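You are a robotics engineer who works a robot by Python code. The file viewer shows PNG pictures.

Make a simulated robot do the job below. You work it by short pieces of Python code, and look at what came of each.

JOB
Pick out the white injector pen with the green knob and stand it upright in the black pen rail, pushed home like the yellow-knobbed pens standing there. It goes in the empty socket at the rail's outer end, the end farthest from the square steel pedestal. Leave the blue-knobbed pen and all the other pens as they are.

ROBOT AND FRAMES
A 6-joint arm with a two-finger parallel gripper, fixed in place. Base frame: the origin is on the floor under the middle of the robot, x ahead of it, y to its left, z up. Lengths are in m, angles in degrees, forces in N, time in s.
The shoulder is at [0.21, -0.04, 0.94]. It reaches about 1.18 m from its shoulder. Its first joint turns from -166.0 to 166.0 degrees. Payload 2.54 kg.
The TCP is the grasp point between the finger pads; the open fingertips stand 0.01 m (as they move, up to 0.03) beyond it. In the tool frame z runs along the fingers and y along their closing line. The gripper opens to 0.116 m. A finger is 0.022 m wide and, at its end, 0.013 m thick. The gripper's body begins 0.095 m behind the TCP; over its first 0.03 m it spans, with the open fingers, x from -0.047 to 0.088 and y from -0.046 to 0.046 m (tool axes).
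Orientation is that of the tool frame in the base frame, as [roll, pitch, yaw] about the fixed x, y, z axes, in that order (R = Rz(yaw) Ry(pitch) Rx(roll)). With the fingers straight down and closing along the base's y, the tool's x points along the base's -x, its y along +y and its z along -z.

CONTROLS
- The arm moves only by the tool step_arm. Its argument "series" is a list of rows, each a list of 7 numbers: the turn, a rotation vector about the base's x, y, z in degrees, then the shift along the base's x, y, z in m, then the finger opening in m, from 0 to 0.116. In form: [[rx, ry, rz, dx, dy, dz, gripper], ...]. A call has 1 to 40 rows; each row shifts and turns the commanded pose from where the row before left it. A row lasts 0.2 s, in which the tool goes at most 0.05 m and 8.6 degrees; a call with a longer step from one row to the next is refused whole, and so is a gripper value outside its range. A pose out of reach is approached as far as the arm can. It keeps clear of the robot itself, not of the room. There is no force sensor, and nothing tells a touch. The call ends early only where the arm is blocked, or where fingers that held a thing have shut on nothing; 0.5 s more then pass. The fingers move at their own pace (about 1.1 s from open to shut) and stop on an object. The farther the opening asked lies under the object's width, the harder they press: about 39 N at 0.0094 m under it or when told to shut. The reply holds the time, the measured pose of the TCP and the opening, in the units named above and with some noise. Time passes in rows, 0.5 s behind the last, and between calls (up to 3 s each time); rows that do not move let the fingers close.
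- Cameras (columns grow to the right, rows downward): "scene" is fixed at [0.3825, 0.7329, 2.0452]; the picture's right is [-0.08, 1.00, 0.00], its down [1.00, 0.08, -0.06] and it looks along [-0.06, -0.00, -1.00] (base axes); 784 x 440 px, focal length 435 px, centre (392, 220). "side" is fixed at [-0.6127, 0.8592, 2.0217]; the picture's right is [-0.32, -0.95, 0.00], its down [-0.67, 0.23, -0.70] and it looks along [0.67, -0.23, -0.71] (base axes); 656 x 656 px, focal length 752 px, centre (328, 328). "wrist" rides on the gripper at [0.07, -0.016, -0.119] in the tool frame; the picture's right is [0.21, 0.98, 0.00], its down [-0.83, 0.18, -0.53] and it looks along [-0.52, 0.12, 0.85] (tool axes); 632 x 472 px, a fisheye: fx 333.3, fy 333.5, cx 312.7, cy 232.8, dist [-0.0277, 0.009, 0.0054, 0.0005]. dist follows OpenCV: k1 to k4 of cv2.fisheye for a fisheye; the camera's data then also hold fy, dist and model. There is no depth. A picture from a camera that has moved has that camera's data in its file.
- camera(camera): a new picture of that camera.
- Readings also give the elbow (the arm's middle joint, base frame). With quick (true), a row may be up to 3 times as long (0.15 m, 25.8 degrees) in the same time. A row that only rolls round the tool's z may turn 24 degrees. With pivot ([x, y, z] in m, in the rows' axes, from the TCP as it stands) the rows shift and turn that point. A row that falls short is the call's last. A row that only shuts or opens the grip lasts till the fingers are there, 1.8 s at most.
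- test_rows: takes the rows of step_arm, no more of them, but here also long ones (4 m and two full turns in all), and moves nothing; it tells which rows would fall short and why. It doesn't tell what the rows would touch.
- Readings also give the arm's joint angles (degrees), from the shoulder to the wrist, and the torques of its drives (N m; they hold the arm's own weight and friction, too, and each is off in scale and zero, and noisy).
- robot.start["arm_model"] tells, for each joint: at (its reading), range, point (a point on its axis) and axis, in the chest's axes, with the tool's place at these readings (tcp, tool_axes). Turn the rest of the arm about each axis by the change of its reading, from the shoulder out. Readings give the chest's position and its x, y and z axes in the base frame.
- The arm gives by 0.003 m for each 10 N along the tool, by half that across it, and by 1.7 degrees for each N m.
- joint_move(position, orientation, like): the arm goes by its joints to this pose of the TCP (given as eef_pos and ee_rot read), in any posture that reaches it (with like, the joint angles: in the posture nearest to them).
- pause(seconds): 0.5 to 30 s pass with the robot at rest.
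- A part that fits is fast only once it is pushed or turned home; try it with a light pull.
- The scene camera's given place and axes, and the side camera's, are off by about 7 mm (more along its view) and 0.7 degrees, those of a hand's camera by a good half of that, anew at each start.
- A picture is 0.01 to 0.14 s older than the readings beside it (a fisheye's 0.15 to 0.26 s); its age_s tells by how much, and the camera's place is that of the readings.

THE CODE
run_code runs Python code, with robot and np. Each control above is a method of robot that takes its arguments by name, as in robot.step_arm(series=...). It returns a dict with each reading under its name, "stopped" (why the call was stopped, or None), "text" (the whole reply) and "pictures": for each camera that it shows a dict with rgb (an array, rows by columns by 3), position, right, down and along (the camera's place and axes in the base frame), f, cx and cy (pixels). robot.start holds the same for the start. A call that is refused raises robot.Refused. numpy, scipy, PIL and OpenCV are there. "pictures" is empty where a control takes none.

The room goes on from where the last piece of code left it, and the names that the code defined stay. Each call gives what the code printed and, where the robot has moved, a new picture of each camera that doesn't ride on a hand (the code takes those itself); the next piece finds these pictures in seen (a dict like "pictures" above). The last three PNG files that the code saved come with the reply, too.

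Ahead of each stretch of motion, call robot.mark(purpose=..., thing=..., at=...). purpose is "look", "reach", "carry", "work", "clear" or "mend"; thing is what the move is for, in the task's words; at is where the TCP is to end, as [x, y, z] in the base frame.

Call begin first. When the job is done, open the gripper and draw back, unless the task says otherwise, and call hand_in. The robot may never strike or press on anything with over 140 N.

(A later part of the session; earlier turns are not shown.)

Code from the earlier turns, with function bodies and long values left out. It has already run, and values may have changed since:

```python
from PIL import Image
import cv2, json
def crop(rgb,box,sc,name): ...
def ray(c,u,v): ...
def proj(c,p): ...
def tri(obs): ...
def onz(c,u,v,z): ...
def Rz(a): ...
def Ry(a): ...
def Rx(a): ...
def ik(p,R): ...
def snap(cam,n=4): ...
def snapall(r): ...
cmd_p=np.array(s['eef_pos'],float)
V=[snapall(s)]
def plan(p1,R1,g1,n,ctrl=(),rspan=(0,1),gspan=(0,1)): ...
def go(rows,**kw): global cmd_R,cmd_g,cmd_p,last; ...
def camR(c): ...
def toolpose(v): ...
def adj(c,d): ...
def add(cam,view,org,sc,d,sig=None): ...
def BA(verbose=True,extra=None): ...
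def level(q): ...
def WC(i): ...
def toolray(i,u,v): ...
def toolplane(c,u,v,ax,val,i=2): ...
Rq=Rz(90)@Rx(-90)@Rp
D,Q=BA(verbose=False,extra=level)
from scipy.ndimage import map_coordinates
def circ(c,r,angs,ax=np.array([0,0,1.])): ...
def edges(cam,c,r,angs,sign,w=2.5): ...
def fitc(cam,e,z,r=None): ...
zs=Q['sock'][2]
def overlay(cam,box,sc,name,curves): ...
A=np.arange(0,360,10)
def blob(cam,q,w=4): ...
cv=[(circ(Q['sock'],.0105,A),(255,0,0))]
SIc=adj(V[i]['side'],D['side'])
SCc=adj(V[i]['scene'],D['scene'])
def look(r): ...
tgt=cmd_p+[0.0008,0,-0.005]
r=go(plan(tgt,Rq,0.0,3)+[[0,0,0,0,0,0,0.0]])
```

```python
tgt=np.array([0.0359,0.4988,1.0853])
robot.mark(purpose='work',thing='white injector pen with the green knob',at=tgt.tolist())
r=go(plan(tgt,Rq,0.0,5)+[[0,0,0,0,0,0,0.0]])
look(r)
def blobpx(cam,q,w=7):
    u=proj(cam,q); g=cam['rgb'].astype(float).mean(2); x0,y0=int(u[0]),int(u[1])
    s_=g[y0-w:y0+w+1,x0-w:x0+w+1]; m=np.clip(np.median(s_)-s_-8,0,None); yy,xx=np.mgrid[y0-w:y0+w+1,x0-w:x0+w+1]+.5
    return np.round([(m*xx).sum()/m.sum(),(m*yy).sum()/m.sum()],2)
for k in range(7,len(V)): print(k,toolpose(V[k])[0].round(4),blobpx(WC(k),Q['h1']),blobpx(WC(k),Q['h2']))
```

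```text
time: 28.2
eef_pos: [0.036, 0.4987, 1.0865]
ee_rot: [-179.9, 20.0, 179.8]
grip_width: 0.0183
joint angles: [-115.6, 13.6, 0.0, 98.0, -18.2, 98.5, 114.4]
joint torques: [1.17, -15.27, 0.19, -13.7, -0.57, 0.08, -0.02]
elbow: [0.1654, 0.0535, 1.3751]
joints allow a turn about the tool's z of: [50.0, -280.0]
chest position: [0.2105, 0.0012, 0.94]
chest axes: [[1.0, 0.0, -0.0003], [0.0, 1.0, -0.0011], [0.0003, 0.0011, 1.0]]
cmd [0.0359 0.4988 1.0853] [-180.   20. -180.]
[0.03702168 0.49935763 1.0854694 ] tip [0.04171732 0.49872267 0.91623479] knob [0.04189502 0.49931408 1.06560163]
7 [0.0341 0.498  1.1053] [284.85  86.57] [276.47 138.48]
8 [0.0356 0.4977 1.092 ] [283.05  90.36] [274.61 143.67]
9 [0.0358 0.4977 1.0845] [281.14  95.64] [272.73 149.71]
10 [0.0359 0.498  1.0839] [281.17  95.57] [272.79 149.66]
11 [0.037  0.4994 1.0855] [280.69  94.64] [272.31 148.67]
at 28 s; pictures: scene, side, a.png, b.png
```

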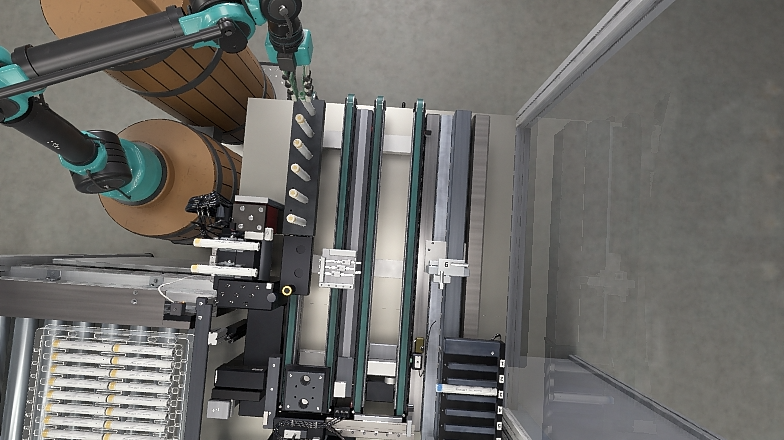

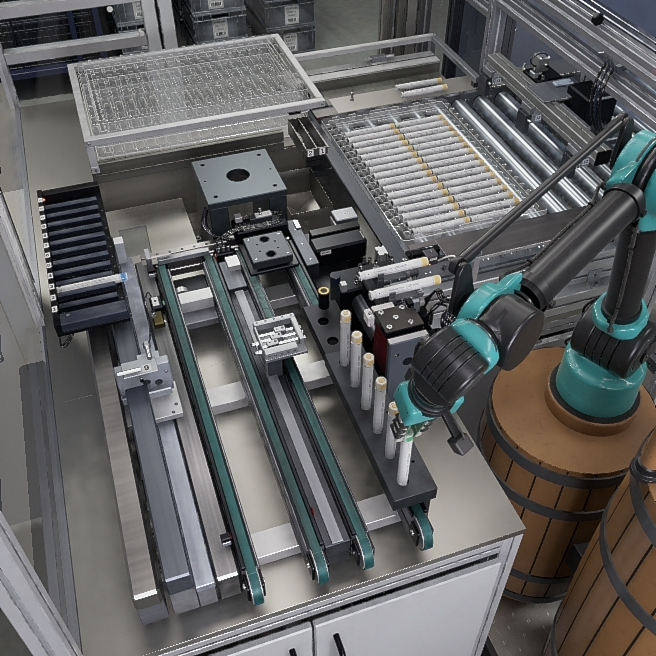

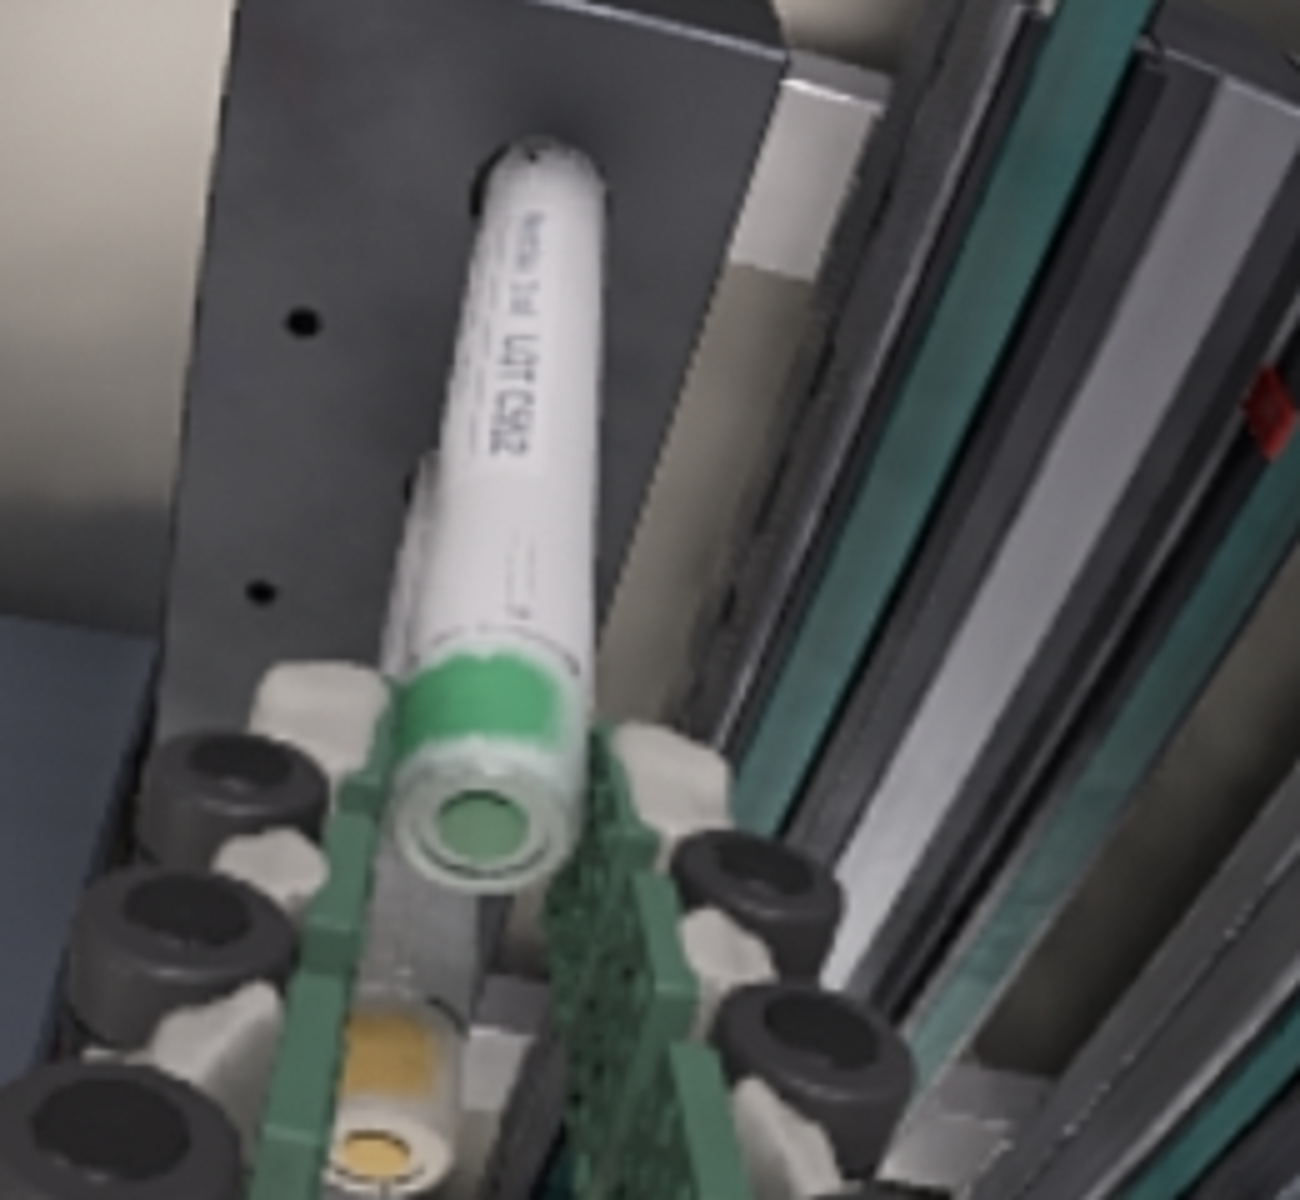

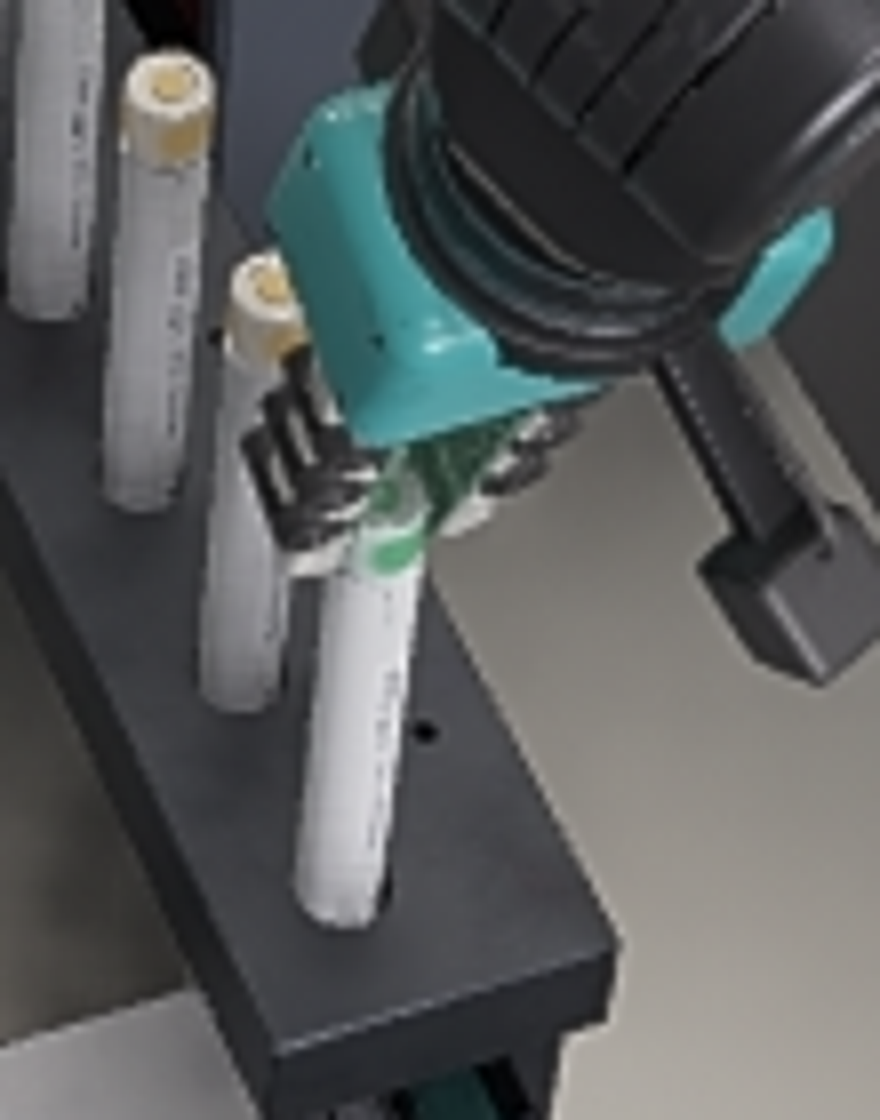

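```python
crop(V[10]['wrist']['rgb'],(250,150,370,350),6,'a.png')
a=Image.fromarray(V[10]['scene']['rgb']).crop((282,80,322,180)).resize((480,1200),Image.BICUBIC)
b=Image.fromarray(V[10]['side']['rgb']).crop((358,345,423,445)).resize((780,1200),Image.BICUBIC)
Image.fromarray(np.hstack([a,b])).save('b.png')
def unwrap(cam,base,top,z0=0.915,z1=1.075,res=0.00015):
    zz=np.arange(z1,z0,-res); aa=np.radians(np.linspace(250,110,150))
    cen=np.array(base)+np.outer((zz-base[2])/(top[2]-base[2]),np.array(top)-base)
    pts=cen[:,None,:]+0.0093*np.stack([np.cos(aa),np.sin(aa),0*aa],1)[None]
    uv=proj(cam,pts.reshape(-1,3))
    return np.stack([map_coordinates(cam['rgb'][...,k].astype(float),[uv[1]-.5,uv[0]-.5],order=3) for k in range(3)],1).reshape(len(zz),len(aa),3).clip(0,255).astype(np.uint8)
p,R=toolpose(V[10])
t1=Q['top1']; ims=[unwrap(WC(0),t1-[0,0,.15],t1),unwrap(WC(10),p+R@Q['Tt'],p+R@Q['Tk']),unwrap(adj(V[0]['side'],D['side']),t1-[0,0,.15],t1),unwrap(adj(V[10]['side'],D['side']),p+R@Q['Tt'],p+R@Q['Tk'])]
Image.fromarray(np.hstack(ims)).save('c.png')
```

```text
at 28 s; pictures: a.png, b.png, c.png
```

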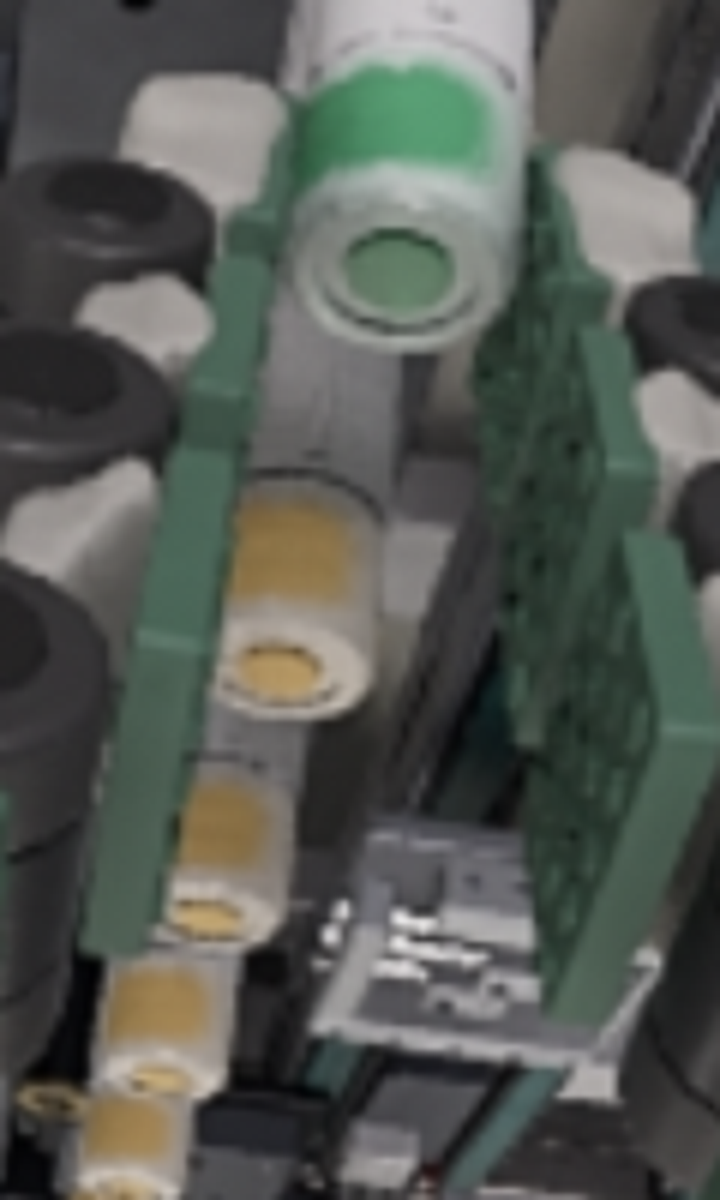

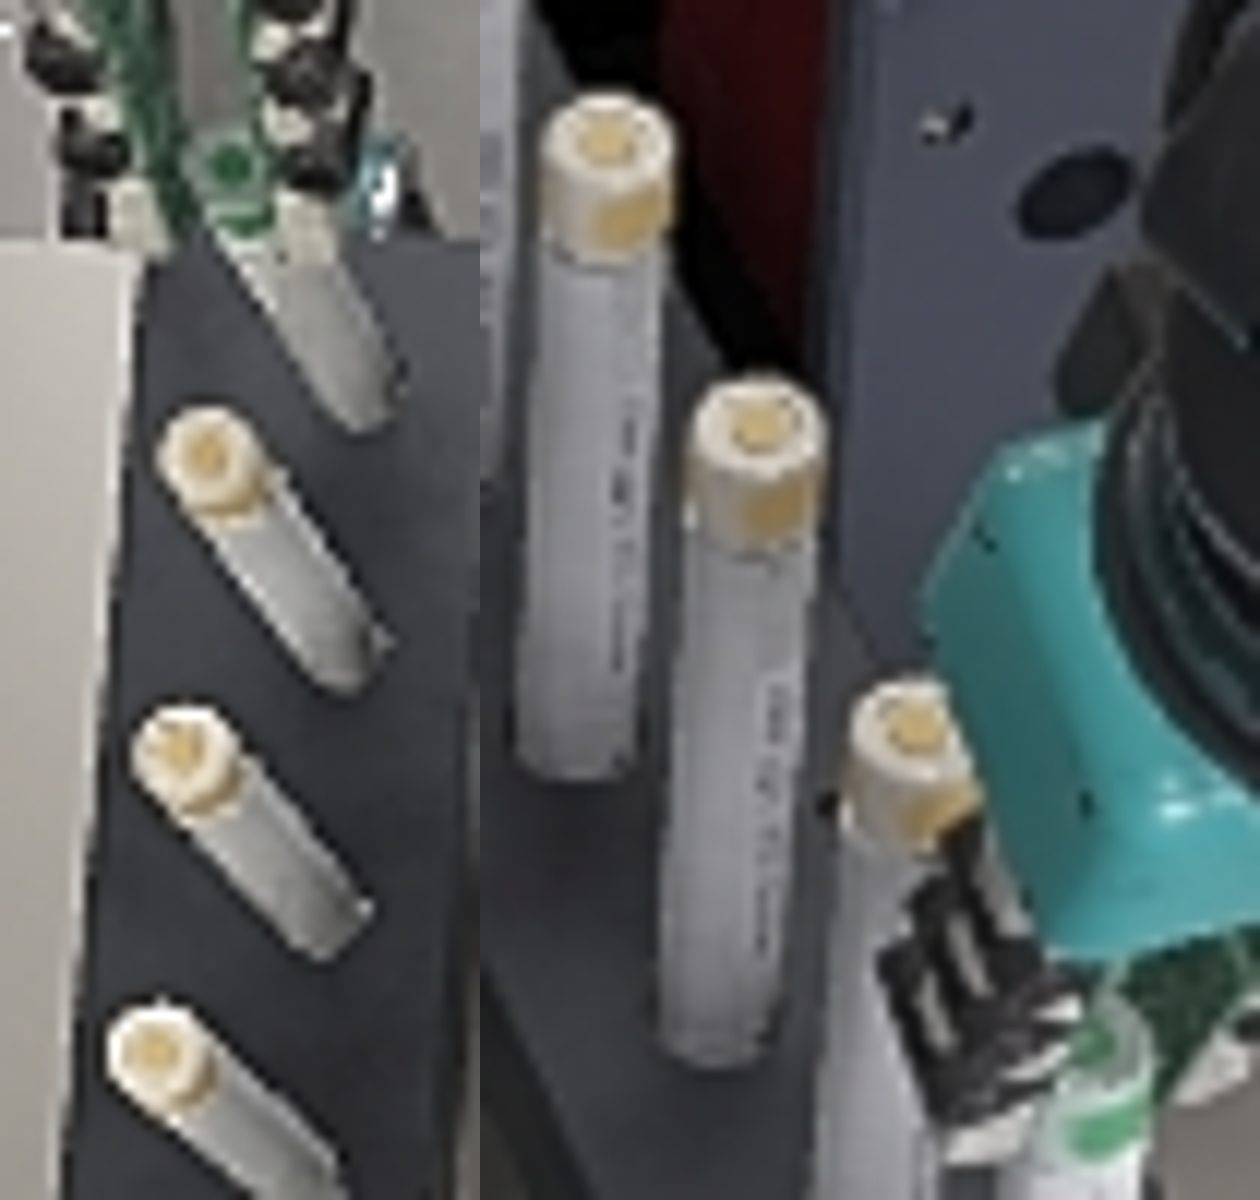

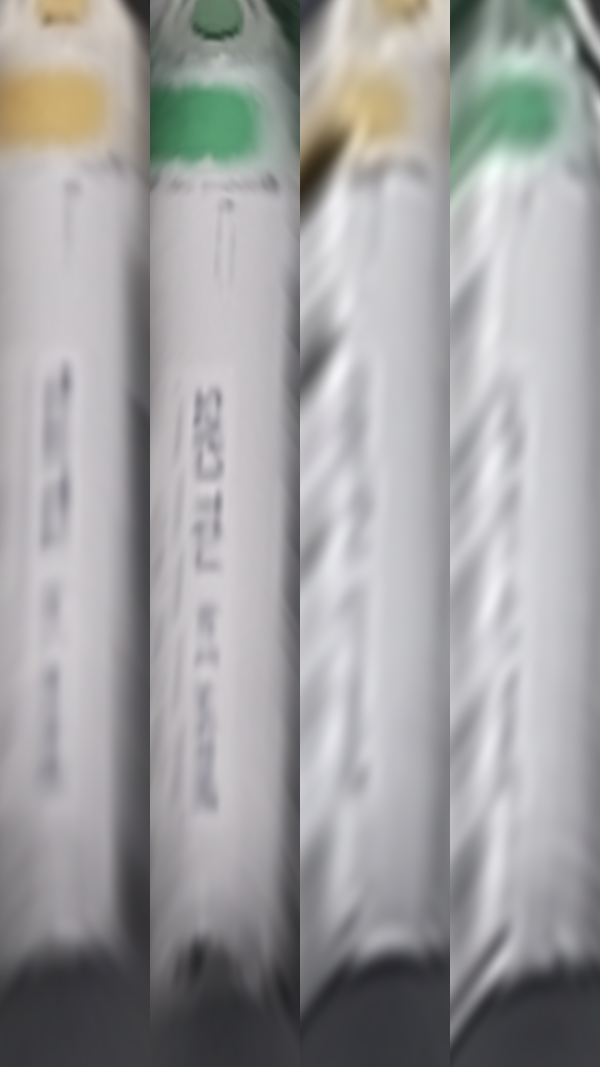

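```python
w10={k:(250+a/6,150+b/6) for k,(a,b) in dict(g=(401,268),t1=(280,672),t2=(206,917),t3=(160,1079)).items()}
s10={k:(282+a/12,80+b/12) for k,(a,b) in dict(g=(233,167),t1=(208,457),t2=(181,754),t3=(157,1053)).items()}
i10={k:(358+(a-480)/12,345+b/12) for k,(a,b) in dict(g=(1090,1048),t1=(917,729),t2=(761,428),t3=(608,143)).items()}
for k in w10: print(k,tri([(WC(10),*w10[k]),(SCc,*s10[k]),(SIc,*i10[k])]),tri([(SCc,*s10[k]),(SIc,*i10[k])])[0],tri([(WC(10),*w10[k]),(SCc,*s10[k])])[0])
def boost(cam,box,sc,gain=2.8):
    a=np.clip(cam['rgb'].astype(float)*gain,0,255).astype(np.uint8)
    return np.array(Image.fromarray(a).crop(box).resize(((box[2]-box[0])*sc,(box[3]-box[1])*sc),Image.BICUBIC))
outs=[]
for cam,box,sc in ((WC(0),(310,167,340,197),20),(WC(6),(317,36,347,66),20)):
    im=boost(cam,box,sc)
    for dz,col in ((0,(255,0,0)),(.015,(0,255,0)),(.02,(0,128,255))):
        for q in circ(np.array([.0404,.4974,zs-dz]),.0105,A):
            u=(proj(cam,q)-box[:2])*sc; cv2.circle(im,(int(u[0]),int(u[1])),2,col,-1)
    outs.append(im)
Image.fromarray(np.hstack(outs)).save('a.png')
Image.fromarray(np.hstack([boost(V[k]['wrist'],(308,48,348,88),10,1.3) for k in (9,10,11)]+[boost(V[0]['wrist'],(302,212,327,237),16,1.3)])).save('b.png')
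```

```text
g (array([0.0403, 0.4976, 1.0648]), [array([-1.3,  0.5]), array([ 0. , -0.1]), array([-0.2,  0.2])]) [0.0405 0.4974 1.0649] [0.0403 0.4978 1.0644]
t1 (array([0.0975, 0.4979, 1.0654]), [array([0.3, 0.2]), array([-0. ,  0.1]), array([0.1, 0.1])]) [0.0975 0.498  1.0657] [0.0974 0.4978 1.0653]
t2 (array([0.1552, 0.4976, 1.0656]), [array([ 0.6, -0.1]), array([-0.1,  0. ]), array([ 0.1, -0. ])]) [0.1551 0.4978 1.0656] [0.1552 0.4975 1.0656]
t3 (array([0.2129, 0.4979, 1.0661]), [array([ 1.1, -0.1]), array([-0.3,  0. ]), array([ 0.2, -0.1])]) [0.2128 0.4984 1.0662] [0.2128 0.4977 1.0662]
at 28 s; pictures: a.png, b.png
```

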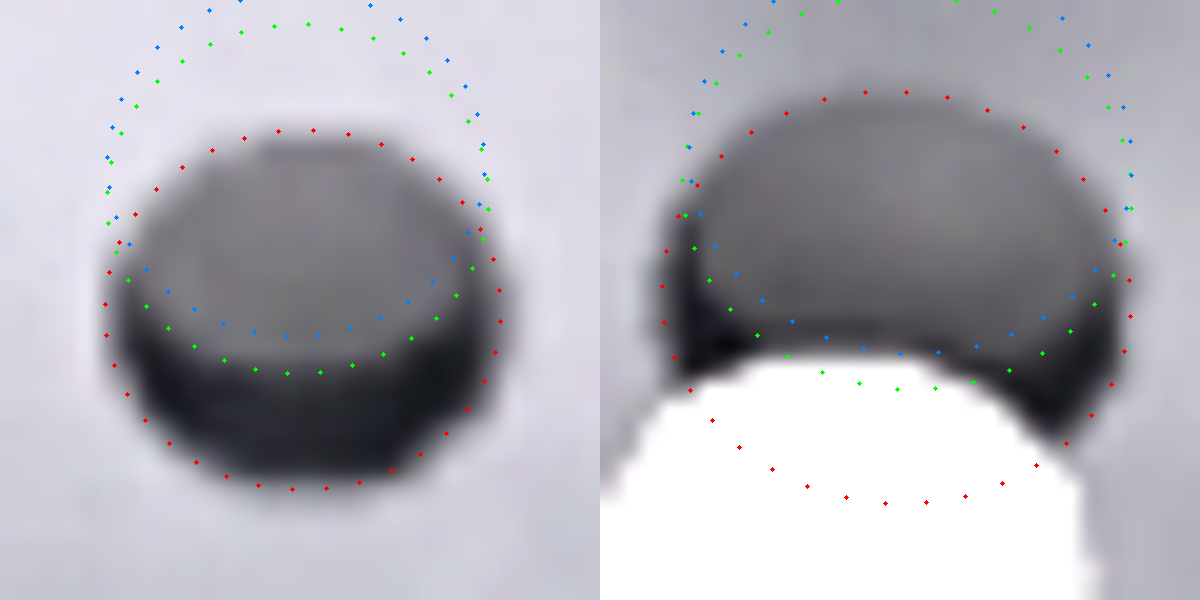

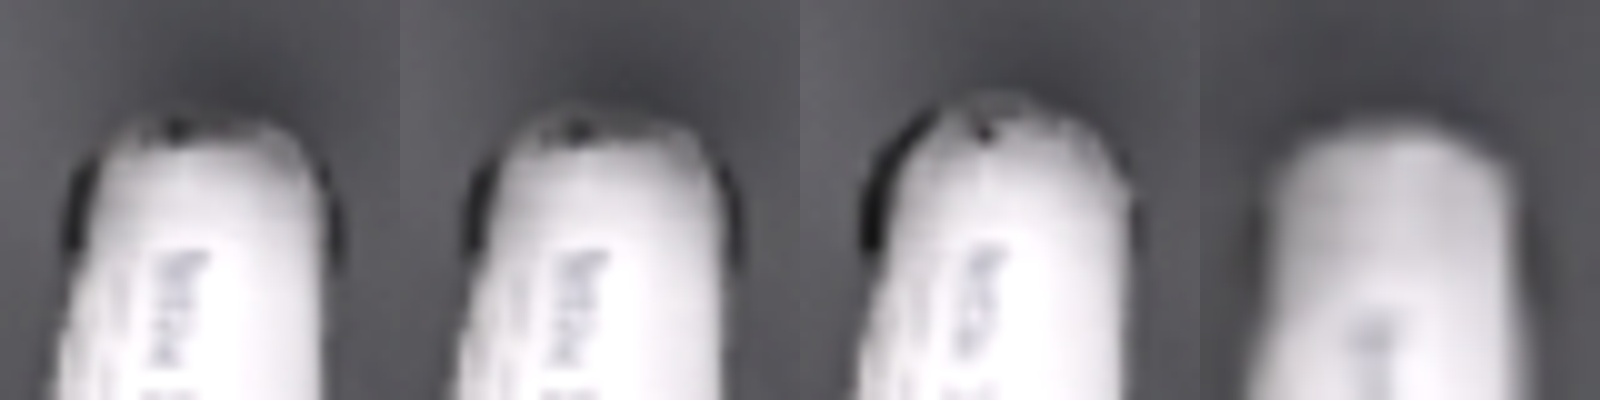

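```python
tgt=cmd_p+[-0.0003,-0.0006,0.0015]
robot.mark(purpose='work',thing='white injector pen with the green knob',at=tgt.tolist())
r=go(plan(tgt,Rq,0.0,2)+[[0,0,0,0,0,0,0.0]])
look(r)
for k in range(7,len(V)): print(k,toolpose(V[k])[0].round(4),blobpx(WC(k),Q['h1']),blobpx(WC(k),Q['h2']),V[k]['r']['joint torques'])
```

```text
time: 28.9
eef_pos: [0.0361, 0.4969, 1.0874]
ee_rot: [179.9, 20.0, 179.8]
grip_width: 0.0183
joint angles: [-115.8, 13.5, 0.0, 97.8, -18.2, 98.5, 114.6]
joint torques: [-0.62, -14.88, 0.57, -14.14, -0.65, 0.17, 0.12]
elbow: [0.1631, 0.0527, 1.3724]
joints allow a turn about the tool's z of: [50.0, -280.0]
chest position: [0.2104, 0.0012, 0.94]
chest axes: [[1.0, 0.0, -0.0003], [0.0, 1.0, -0.0011], [0.0003, 0.0011, 1.0]]
cmd [0.0356 0.4982 1.0868] [-180.   20. -180.]
[0.03468303 0.49680388 1.08729085] tip [0.0396878  0.49645985 0.91806426] knob [0.03959265 0.49679427 1.06743197]
7 [0.0341 0.498  1.1053] [284.85  86.57] [276.47 138.48] [0.53, -15.5, 0.27, -14.31, -0.51, 0.14, 0.05]
8 [0.0356 0.4977 1.092 ] [283.05  90.36] [274.61 143.67] [-0.09, -15.2, -0.36, -13.99, -0.53, 0.29, 0.14]
9 [0.0358 0.4977 1.0845] [281.14  95.64] [272.73 149.71] [0.02, -14.9, -0.02, -10.91, 0.17, 0.09, 0.06]
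10 [0.0359 0.498  1.0839] [281.17  95.57] [272.79 149.66] [0.23, -13.11, -0.05, -5.07, 1.21, -0.22, -0.04]
11 [0.037  0.4994 1.0855] [280.69  94.64] [272.31 148.67] [1.17, -15.27, 0.19, -13.7, -0.57, 0.08, -0.02]
12 [0.0347 0.4968 1.0873] [280.8   94.25] [272.32 148.12] [-0.62, -14.88, 0.57, -14.14, -0.65, 0.17, 0.12]
at 29 s; pictures: scene, side, a.png, b.png
```

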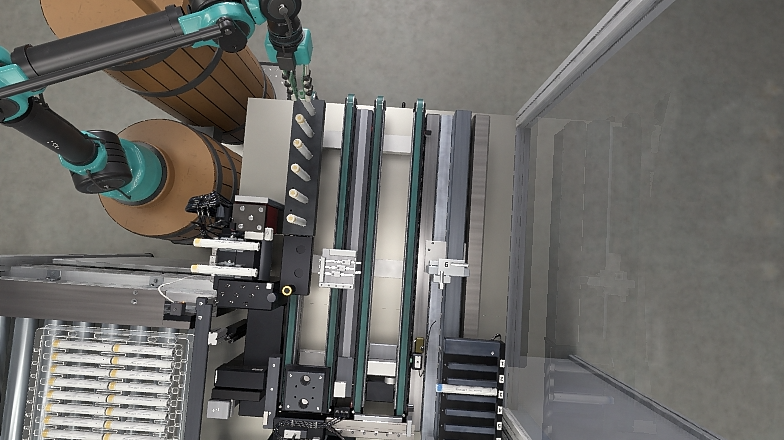

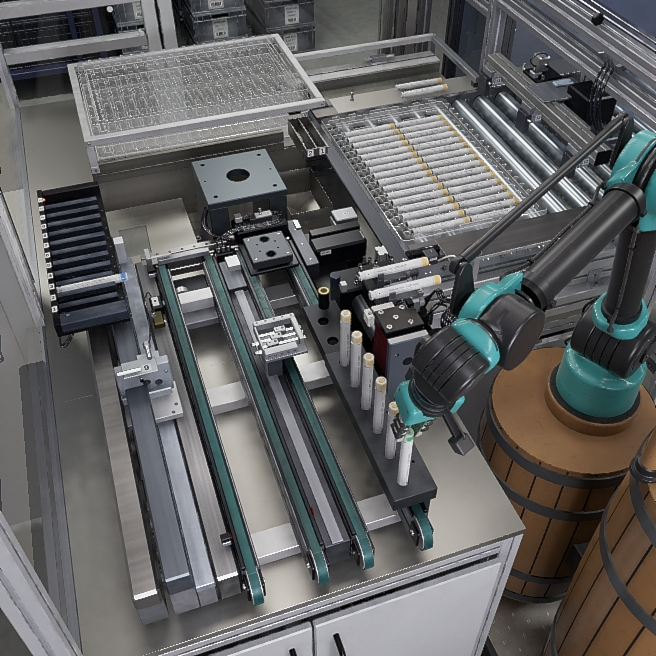

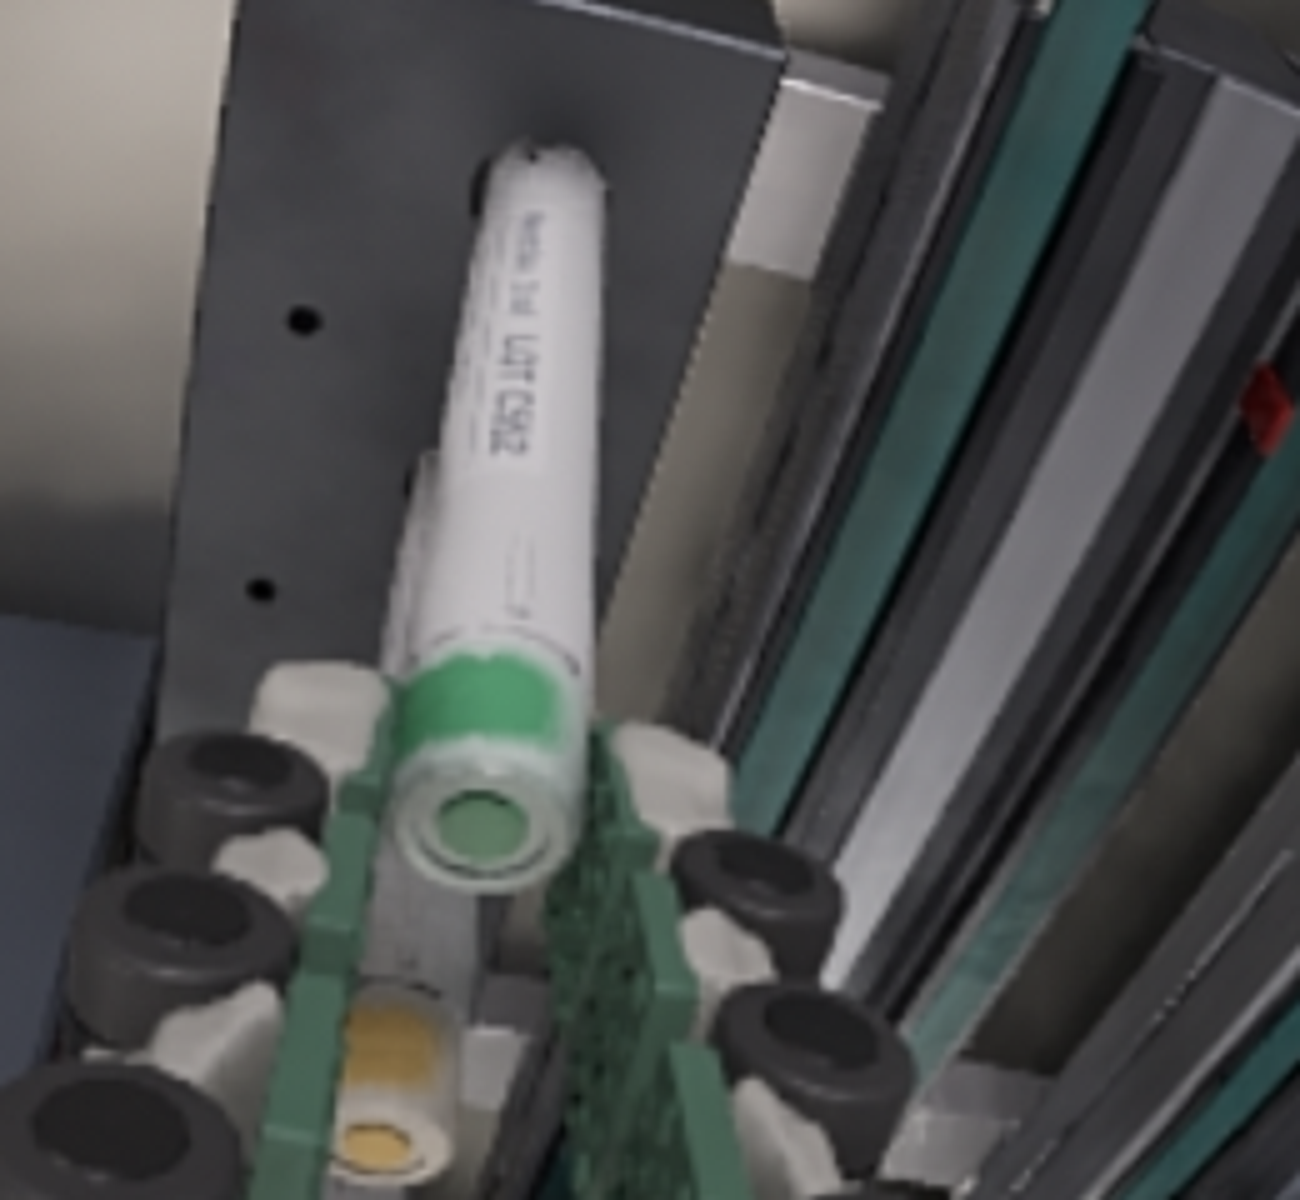

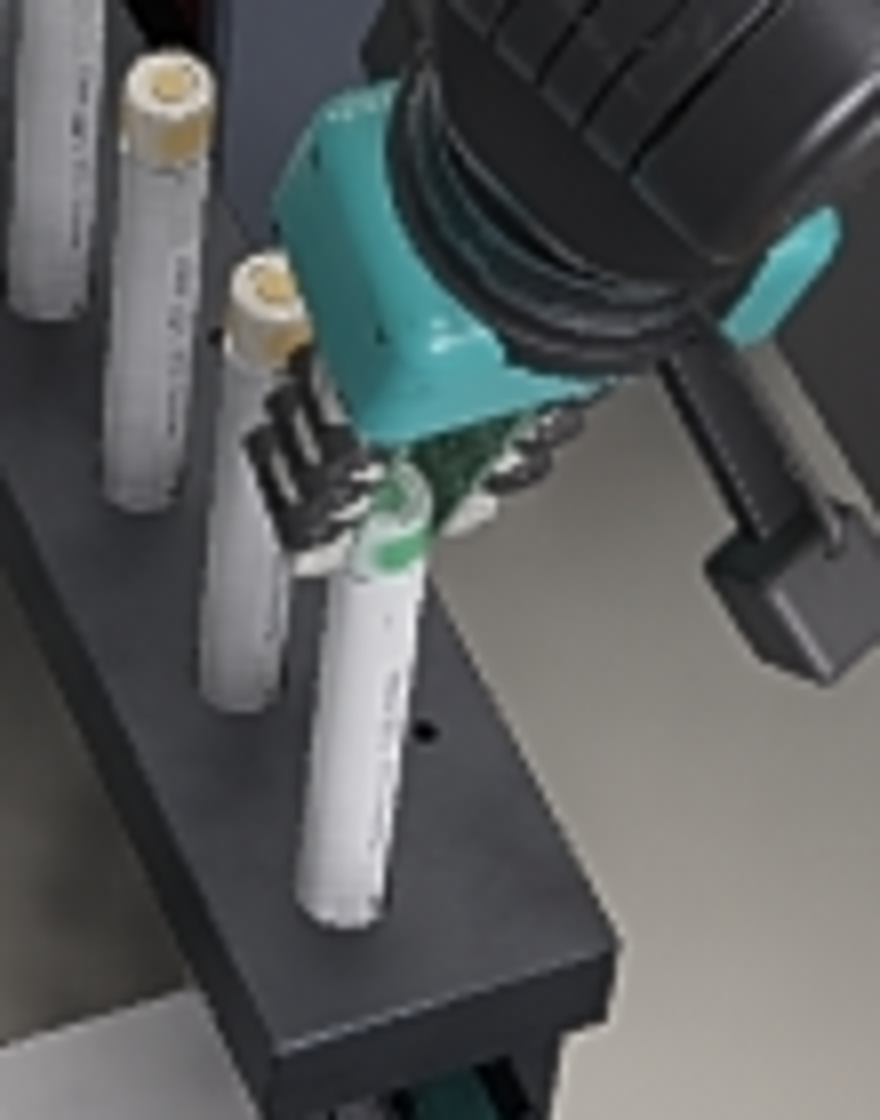

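```python
tgt=np.array([0.0358,0.4984,1.1055])
robot.mark(purpose='work',thing='white injector pen with the green knob',at=tgt.tolist())
r=go(plan(tgt,Rq,0.0,5)+[[0,0,0,0,0,0,0.0]])
V.append(snapall(r)); i=len(V)-1
p,R=toolpose(V[i]); tip=p+R@Q['Tt']; print(p,'tip',tip,'knob',p+R@Q['Tk'])
SIc=adj(V[i]['side'],D['side']); SCc=adj(V[i]['scene'],D['scene'])
et=edges(WC(i),tip,.0095,np.arange(105,275,6),-1); es=edges(SIc,tip,.0095,np.arange(75,230,8),-1,1.6); ec=edges(SCc,tip,.0095,np.arange(-40,110,8),-1,1.4)
for dz in (-.002,0,.002):
    print(dz,'tip w',fitc(WC(i),et,tip[2]+dz),'side',fitc(SIc,es,tip[2]+dz),'scene',fitc(SCc,ec,tip[2]+dz,.0091))
for k in (6,7,i): print(k,blob(WC(k),Q['h1'],7),blob(WC(k),Q['h2'],7))
overlay(WC(i),(305,30,355,85),18,'a.png',cv); overlay(SIc,(385,450,425,495),20,'b.png',cv)
```

```text
time: 30.3
eef_pos: [0.0361, 0.4971, 1.106]
ee_rot: [-180.0, 20.0, 179.8]
grip_width: 0.0183
joint angles: [-115.8, 13.2, 0.0, 95.2, -18.2, 98.6, 114.6]
joint torques: [-0.77, -15.74, 0.47, -14.12, -0.6, 0.24, 0.0]
elbow: [0.1665, 0.0522, 1.3748]
joints allow a turn about the tool's z of: [50.0, -280.0]
chest position: [0.2104, 0.0012, 0.94]
chest axes: [[1.0, 0.0, -0.0003], [0.0, 1.0, -0.0011], [0.0003, 0.0011, 1.0]]
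cmd [0.0358 0.4984 1.1055] [-180.   20. -180.]
[0.03446125 0.49758549 1.10490454] tip [0.03920022 0.49702704 0.93567087] knob [0.03933971 0.49754627 1.08503802]
-0.002 tip w (array([0.04024, 0.49697, 0.00944]), np.float64(0.00012)) side (array([0.04224, 0.496  , 0.0093 ]), np.float64(7e-05)) scene (array([0.03911, 0.49582, 0.01   ]), np.float64(0.00026))
0 tip w (array([0.03939, 0.49687, 0.00937]), np.float64(0.00012)) side (array([0.04104, 0.49667, 0.00928]), np.float64(7e-05)) scene (array([0.03971, 0.49624, 0.01   ]), np.float64(0.00026))
0.002 tip w (array([0.03853, 0.49677, 0.0093 ]), np.float64(0.00012)) side (array([0.03983, 0.49735, 0.00927]), np.float64(7e-05)) scene (array([0.04031, 0.49666, 0.01   ]), np.float64(0.00026))
6 [0.07059 0.46489 0.93251] [0.12889 0.46477 0.93251]
7 [0.06998 0.46489 0.93251] [0.12844 0.46481 0.93251]
13 [0.0684  0.46453 0.93251] [0.1269  0.46412 0.93251]
at 30 s; pictures: scene, side, a.png, b.png
```

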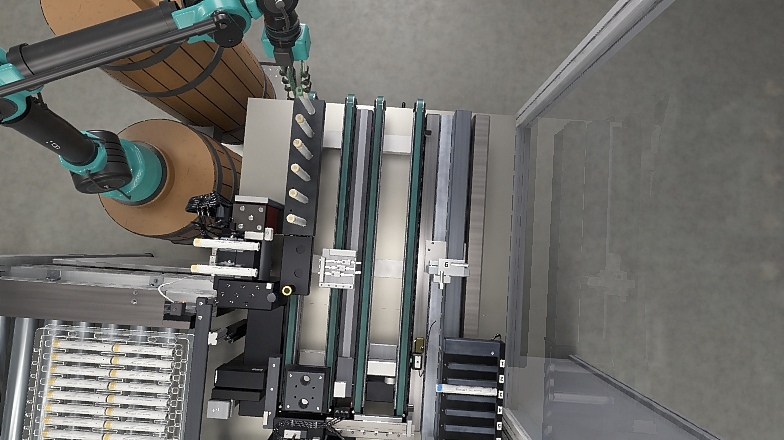

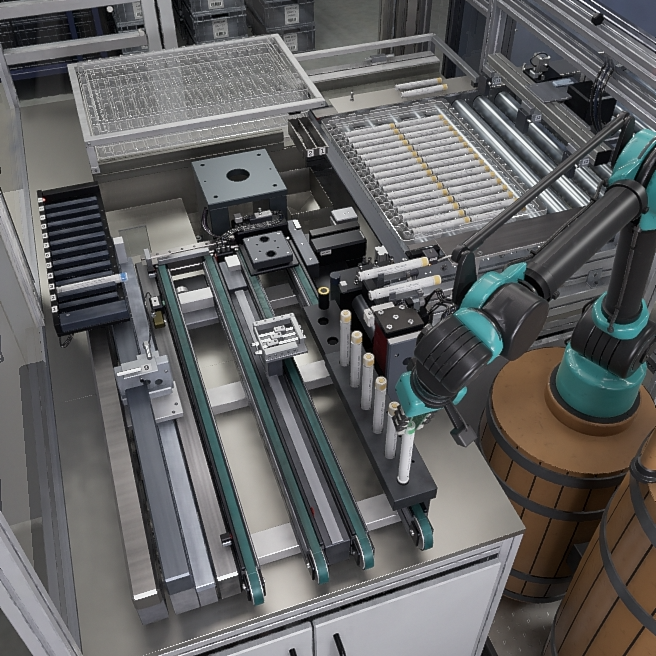

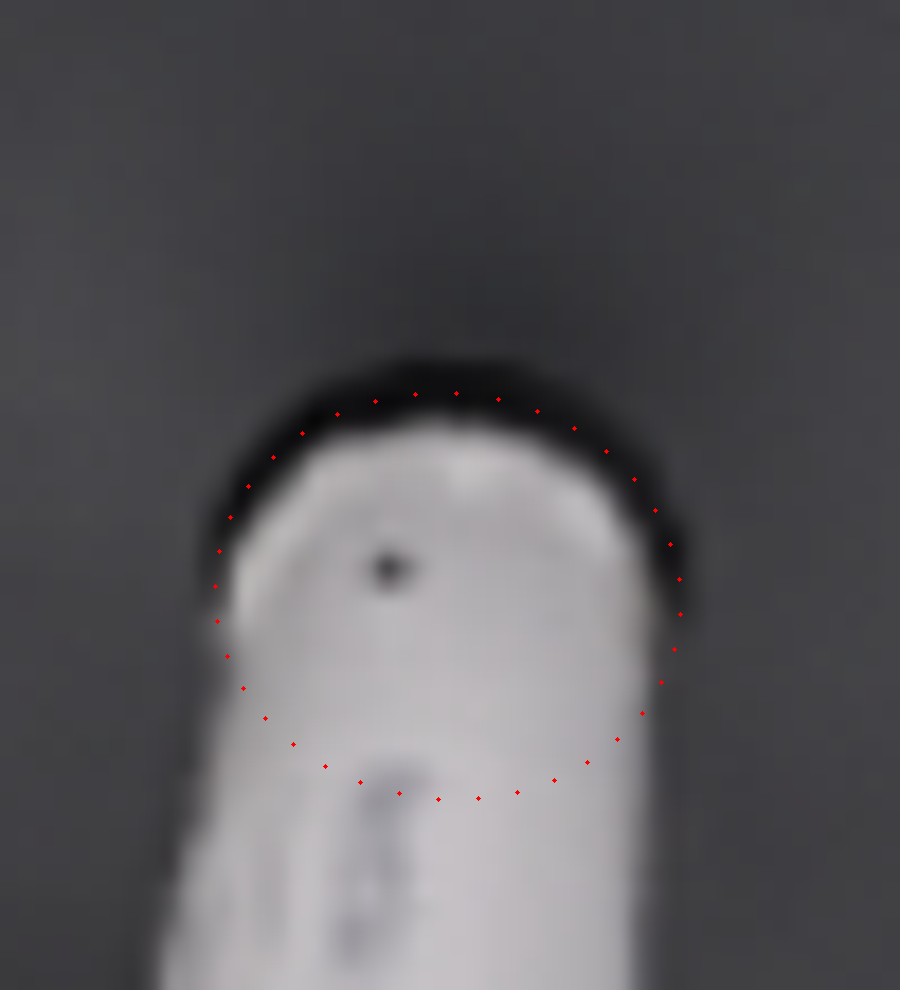

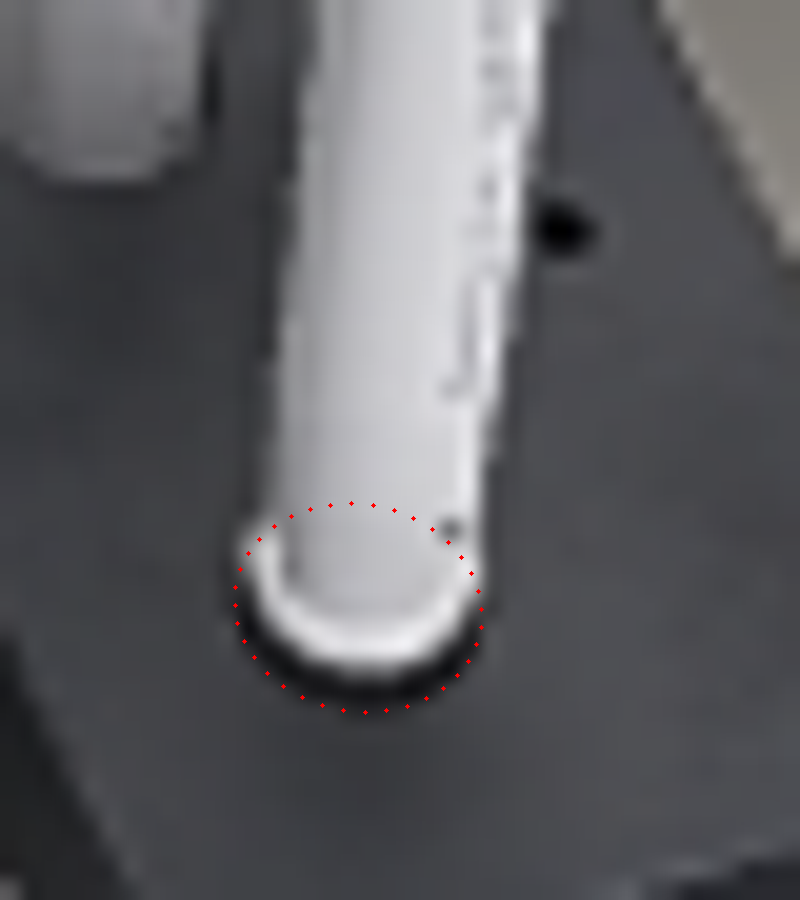

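```python
import io,contextlib
def q(rows):
    with contextlib.redirect_stdout(io.StringIO()): r=go(rows)
    c=snap('wrist',2); v=dict(wrist=c); ca=adj(c,D['wrist'])
    print('cmd',cmd_p.round(4),'eef',r['eef_pos'],'cam',toolpose(v)[0].round(4),'j4',r['joint angles'][3],'tq',r['joint torques'],blobpx(ca,Q['h1']),r['stopped'])
    return r
robot.mark(purpose='work',thing='white injector pen with the green knob',at=[0.0355,0.4985,1.083])
r=q(plan([0.0355,0.4985,1.088],Rq,0.0,6))
for z in (1.0855,1.083):
    if r['joint torques'][3]>-11 or r['stopped']: break
    r=q(plan([0.0355,0.4985,z],Rq,0.0,1))
```

```text
cmd [0.0355 0.4985 1.088 ] eef [0.0371, 0.4962, 1.0879] cam [0.0351 0.498  1.087 ] j4 97.8 tq [0.15, -14.71, -0.05, -13.27, -0.51, 0.24, -0.01] [282.42  93.53] None
cmd [0.0355 0.4985 1.0855] eef [0.0353, 0.4962, 1.0866] cam [0.0358 0.4984 1.0857] j4 98.0 tq [0.05, -15.98, 0.74, -14.35, -0.47, 0.15, -0.05] [281.56  95.26] None
cmd [0.0355 0.4985 1.083 ] eef [0.0369, 0.4978, 1.086] cam [0.0348 0.4987 1.0845] j4 98.1 tq [0.3, -15.01, 0.63, -11.97, -0.25, 0.03, 0.02] [281.25  95.18] None
at 33 s; pictures: scene, side
```

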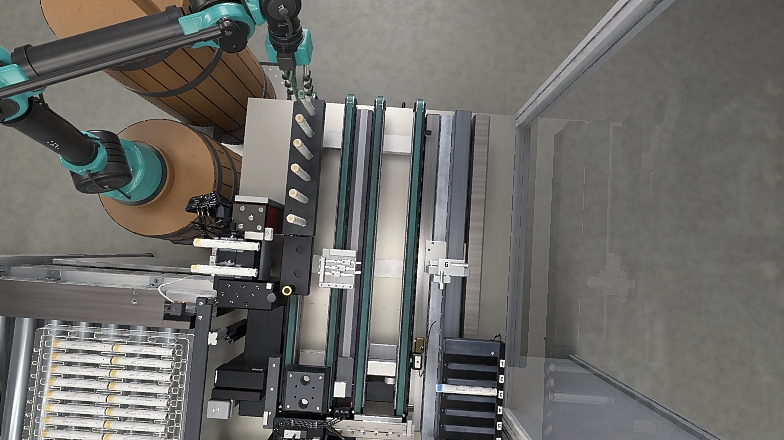

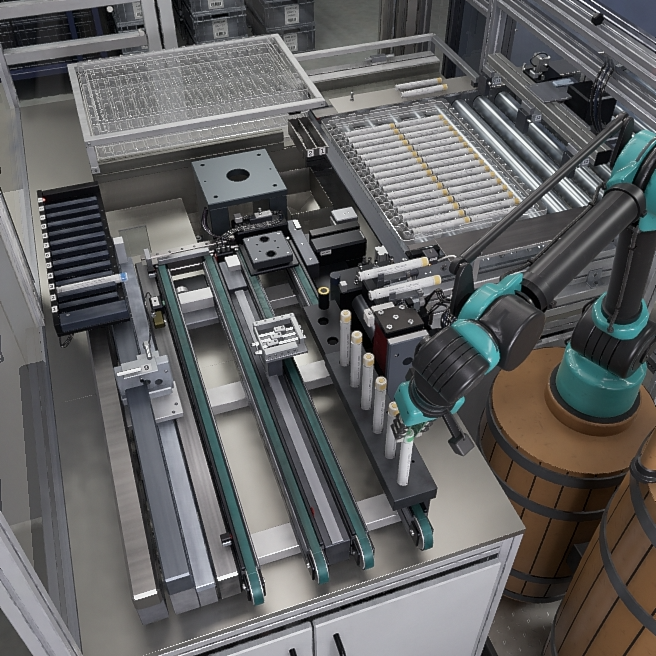

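```python
tgt=np.array([0.0378,0.4985,1.0712])
robot.mark(purpose='work',thing='white injector pen with the green knob',at=tgt.tolist())
r=q(plan(tgt,Rq,0.0,6)+[[0,0,0,0,0,0,0.0]]*3)
look(r)
```

```text
cmd [0.0378 0.4985 1.0712] eef [0.0364, 0.4958, 1.0844] cam [0.0354 0.4965 1.0832] j4 98.4 tq [0.39, -12.56, 0.84, -1.45, 2.4, -0.61, 0.01] [282.72  94.82] None
[0.03537664 0.49648107 1.08322555] tip [0.04135537 0.49635365 0.91403027] knob [0.04040047 0.49649957 1.06339526]
at 35 s; pictures: scene, side, a.png, b.png
```

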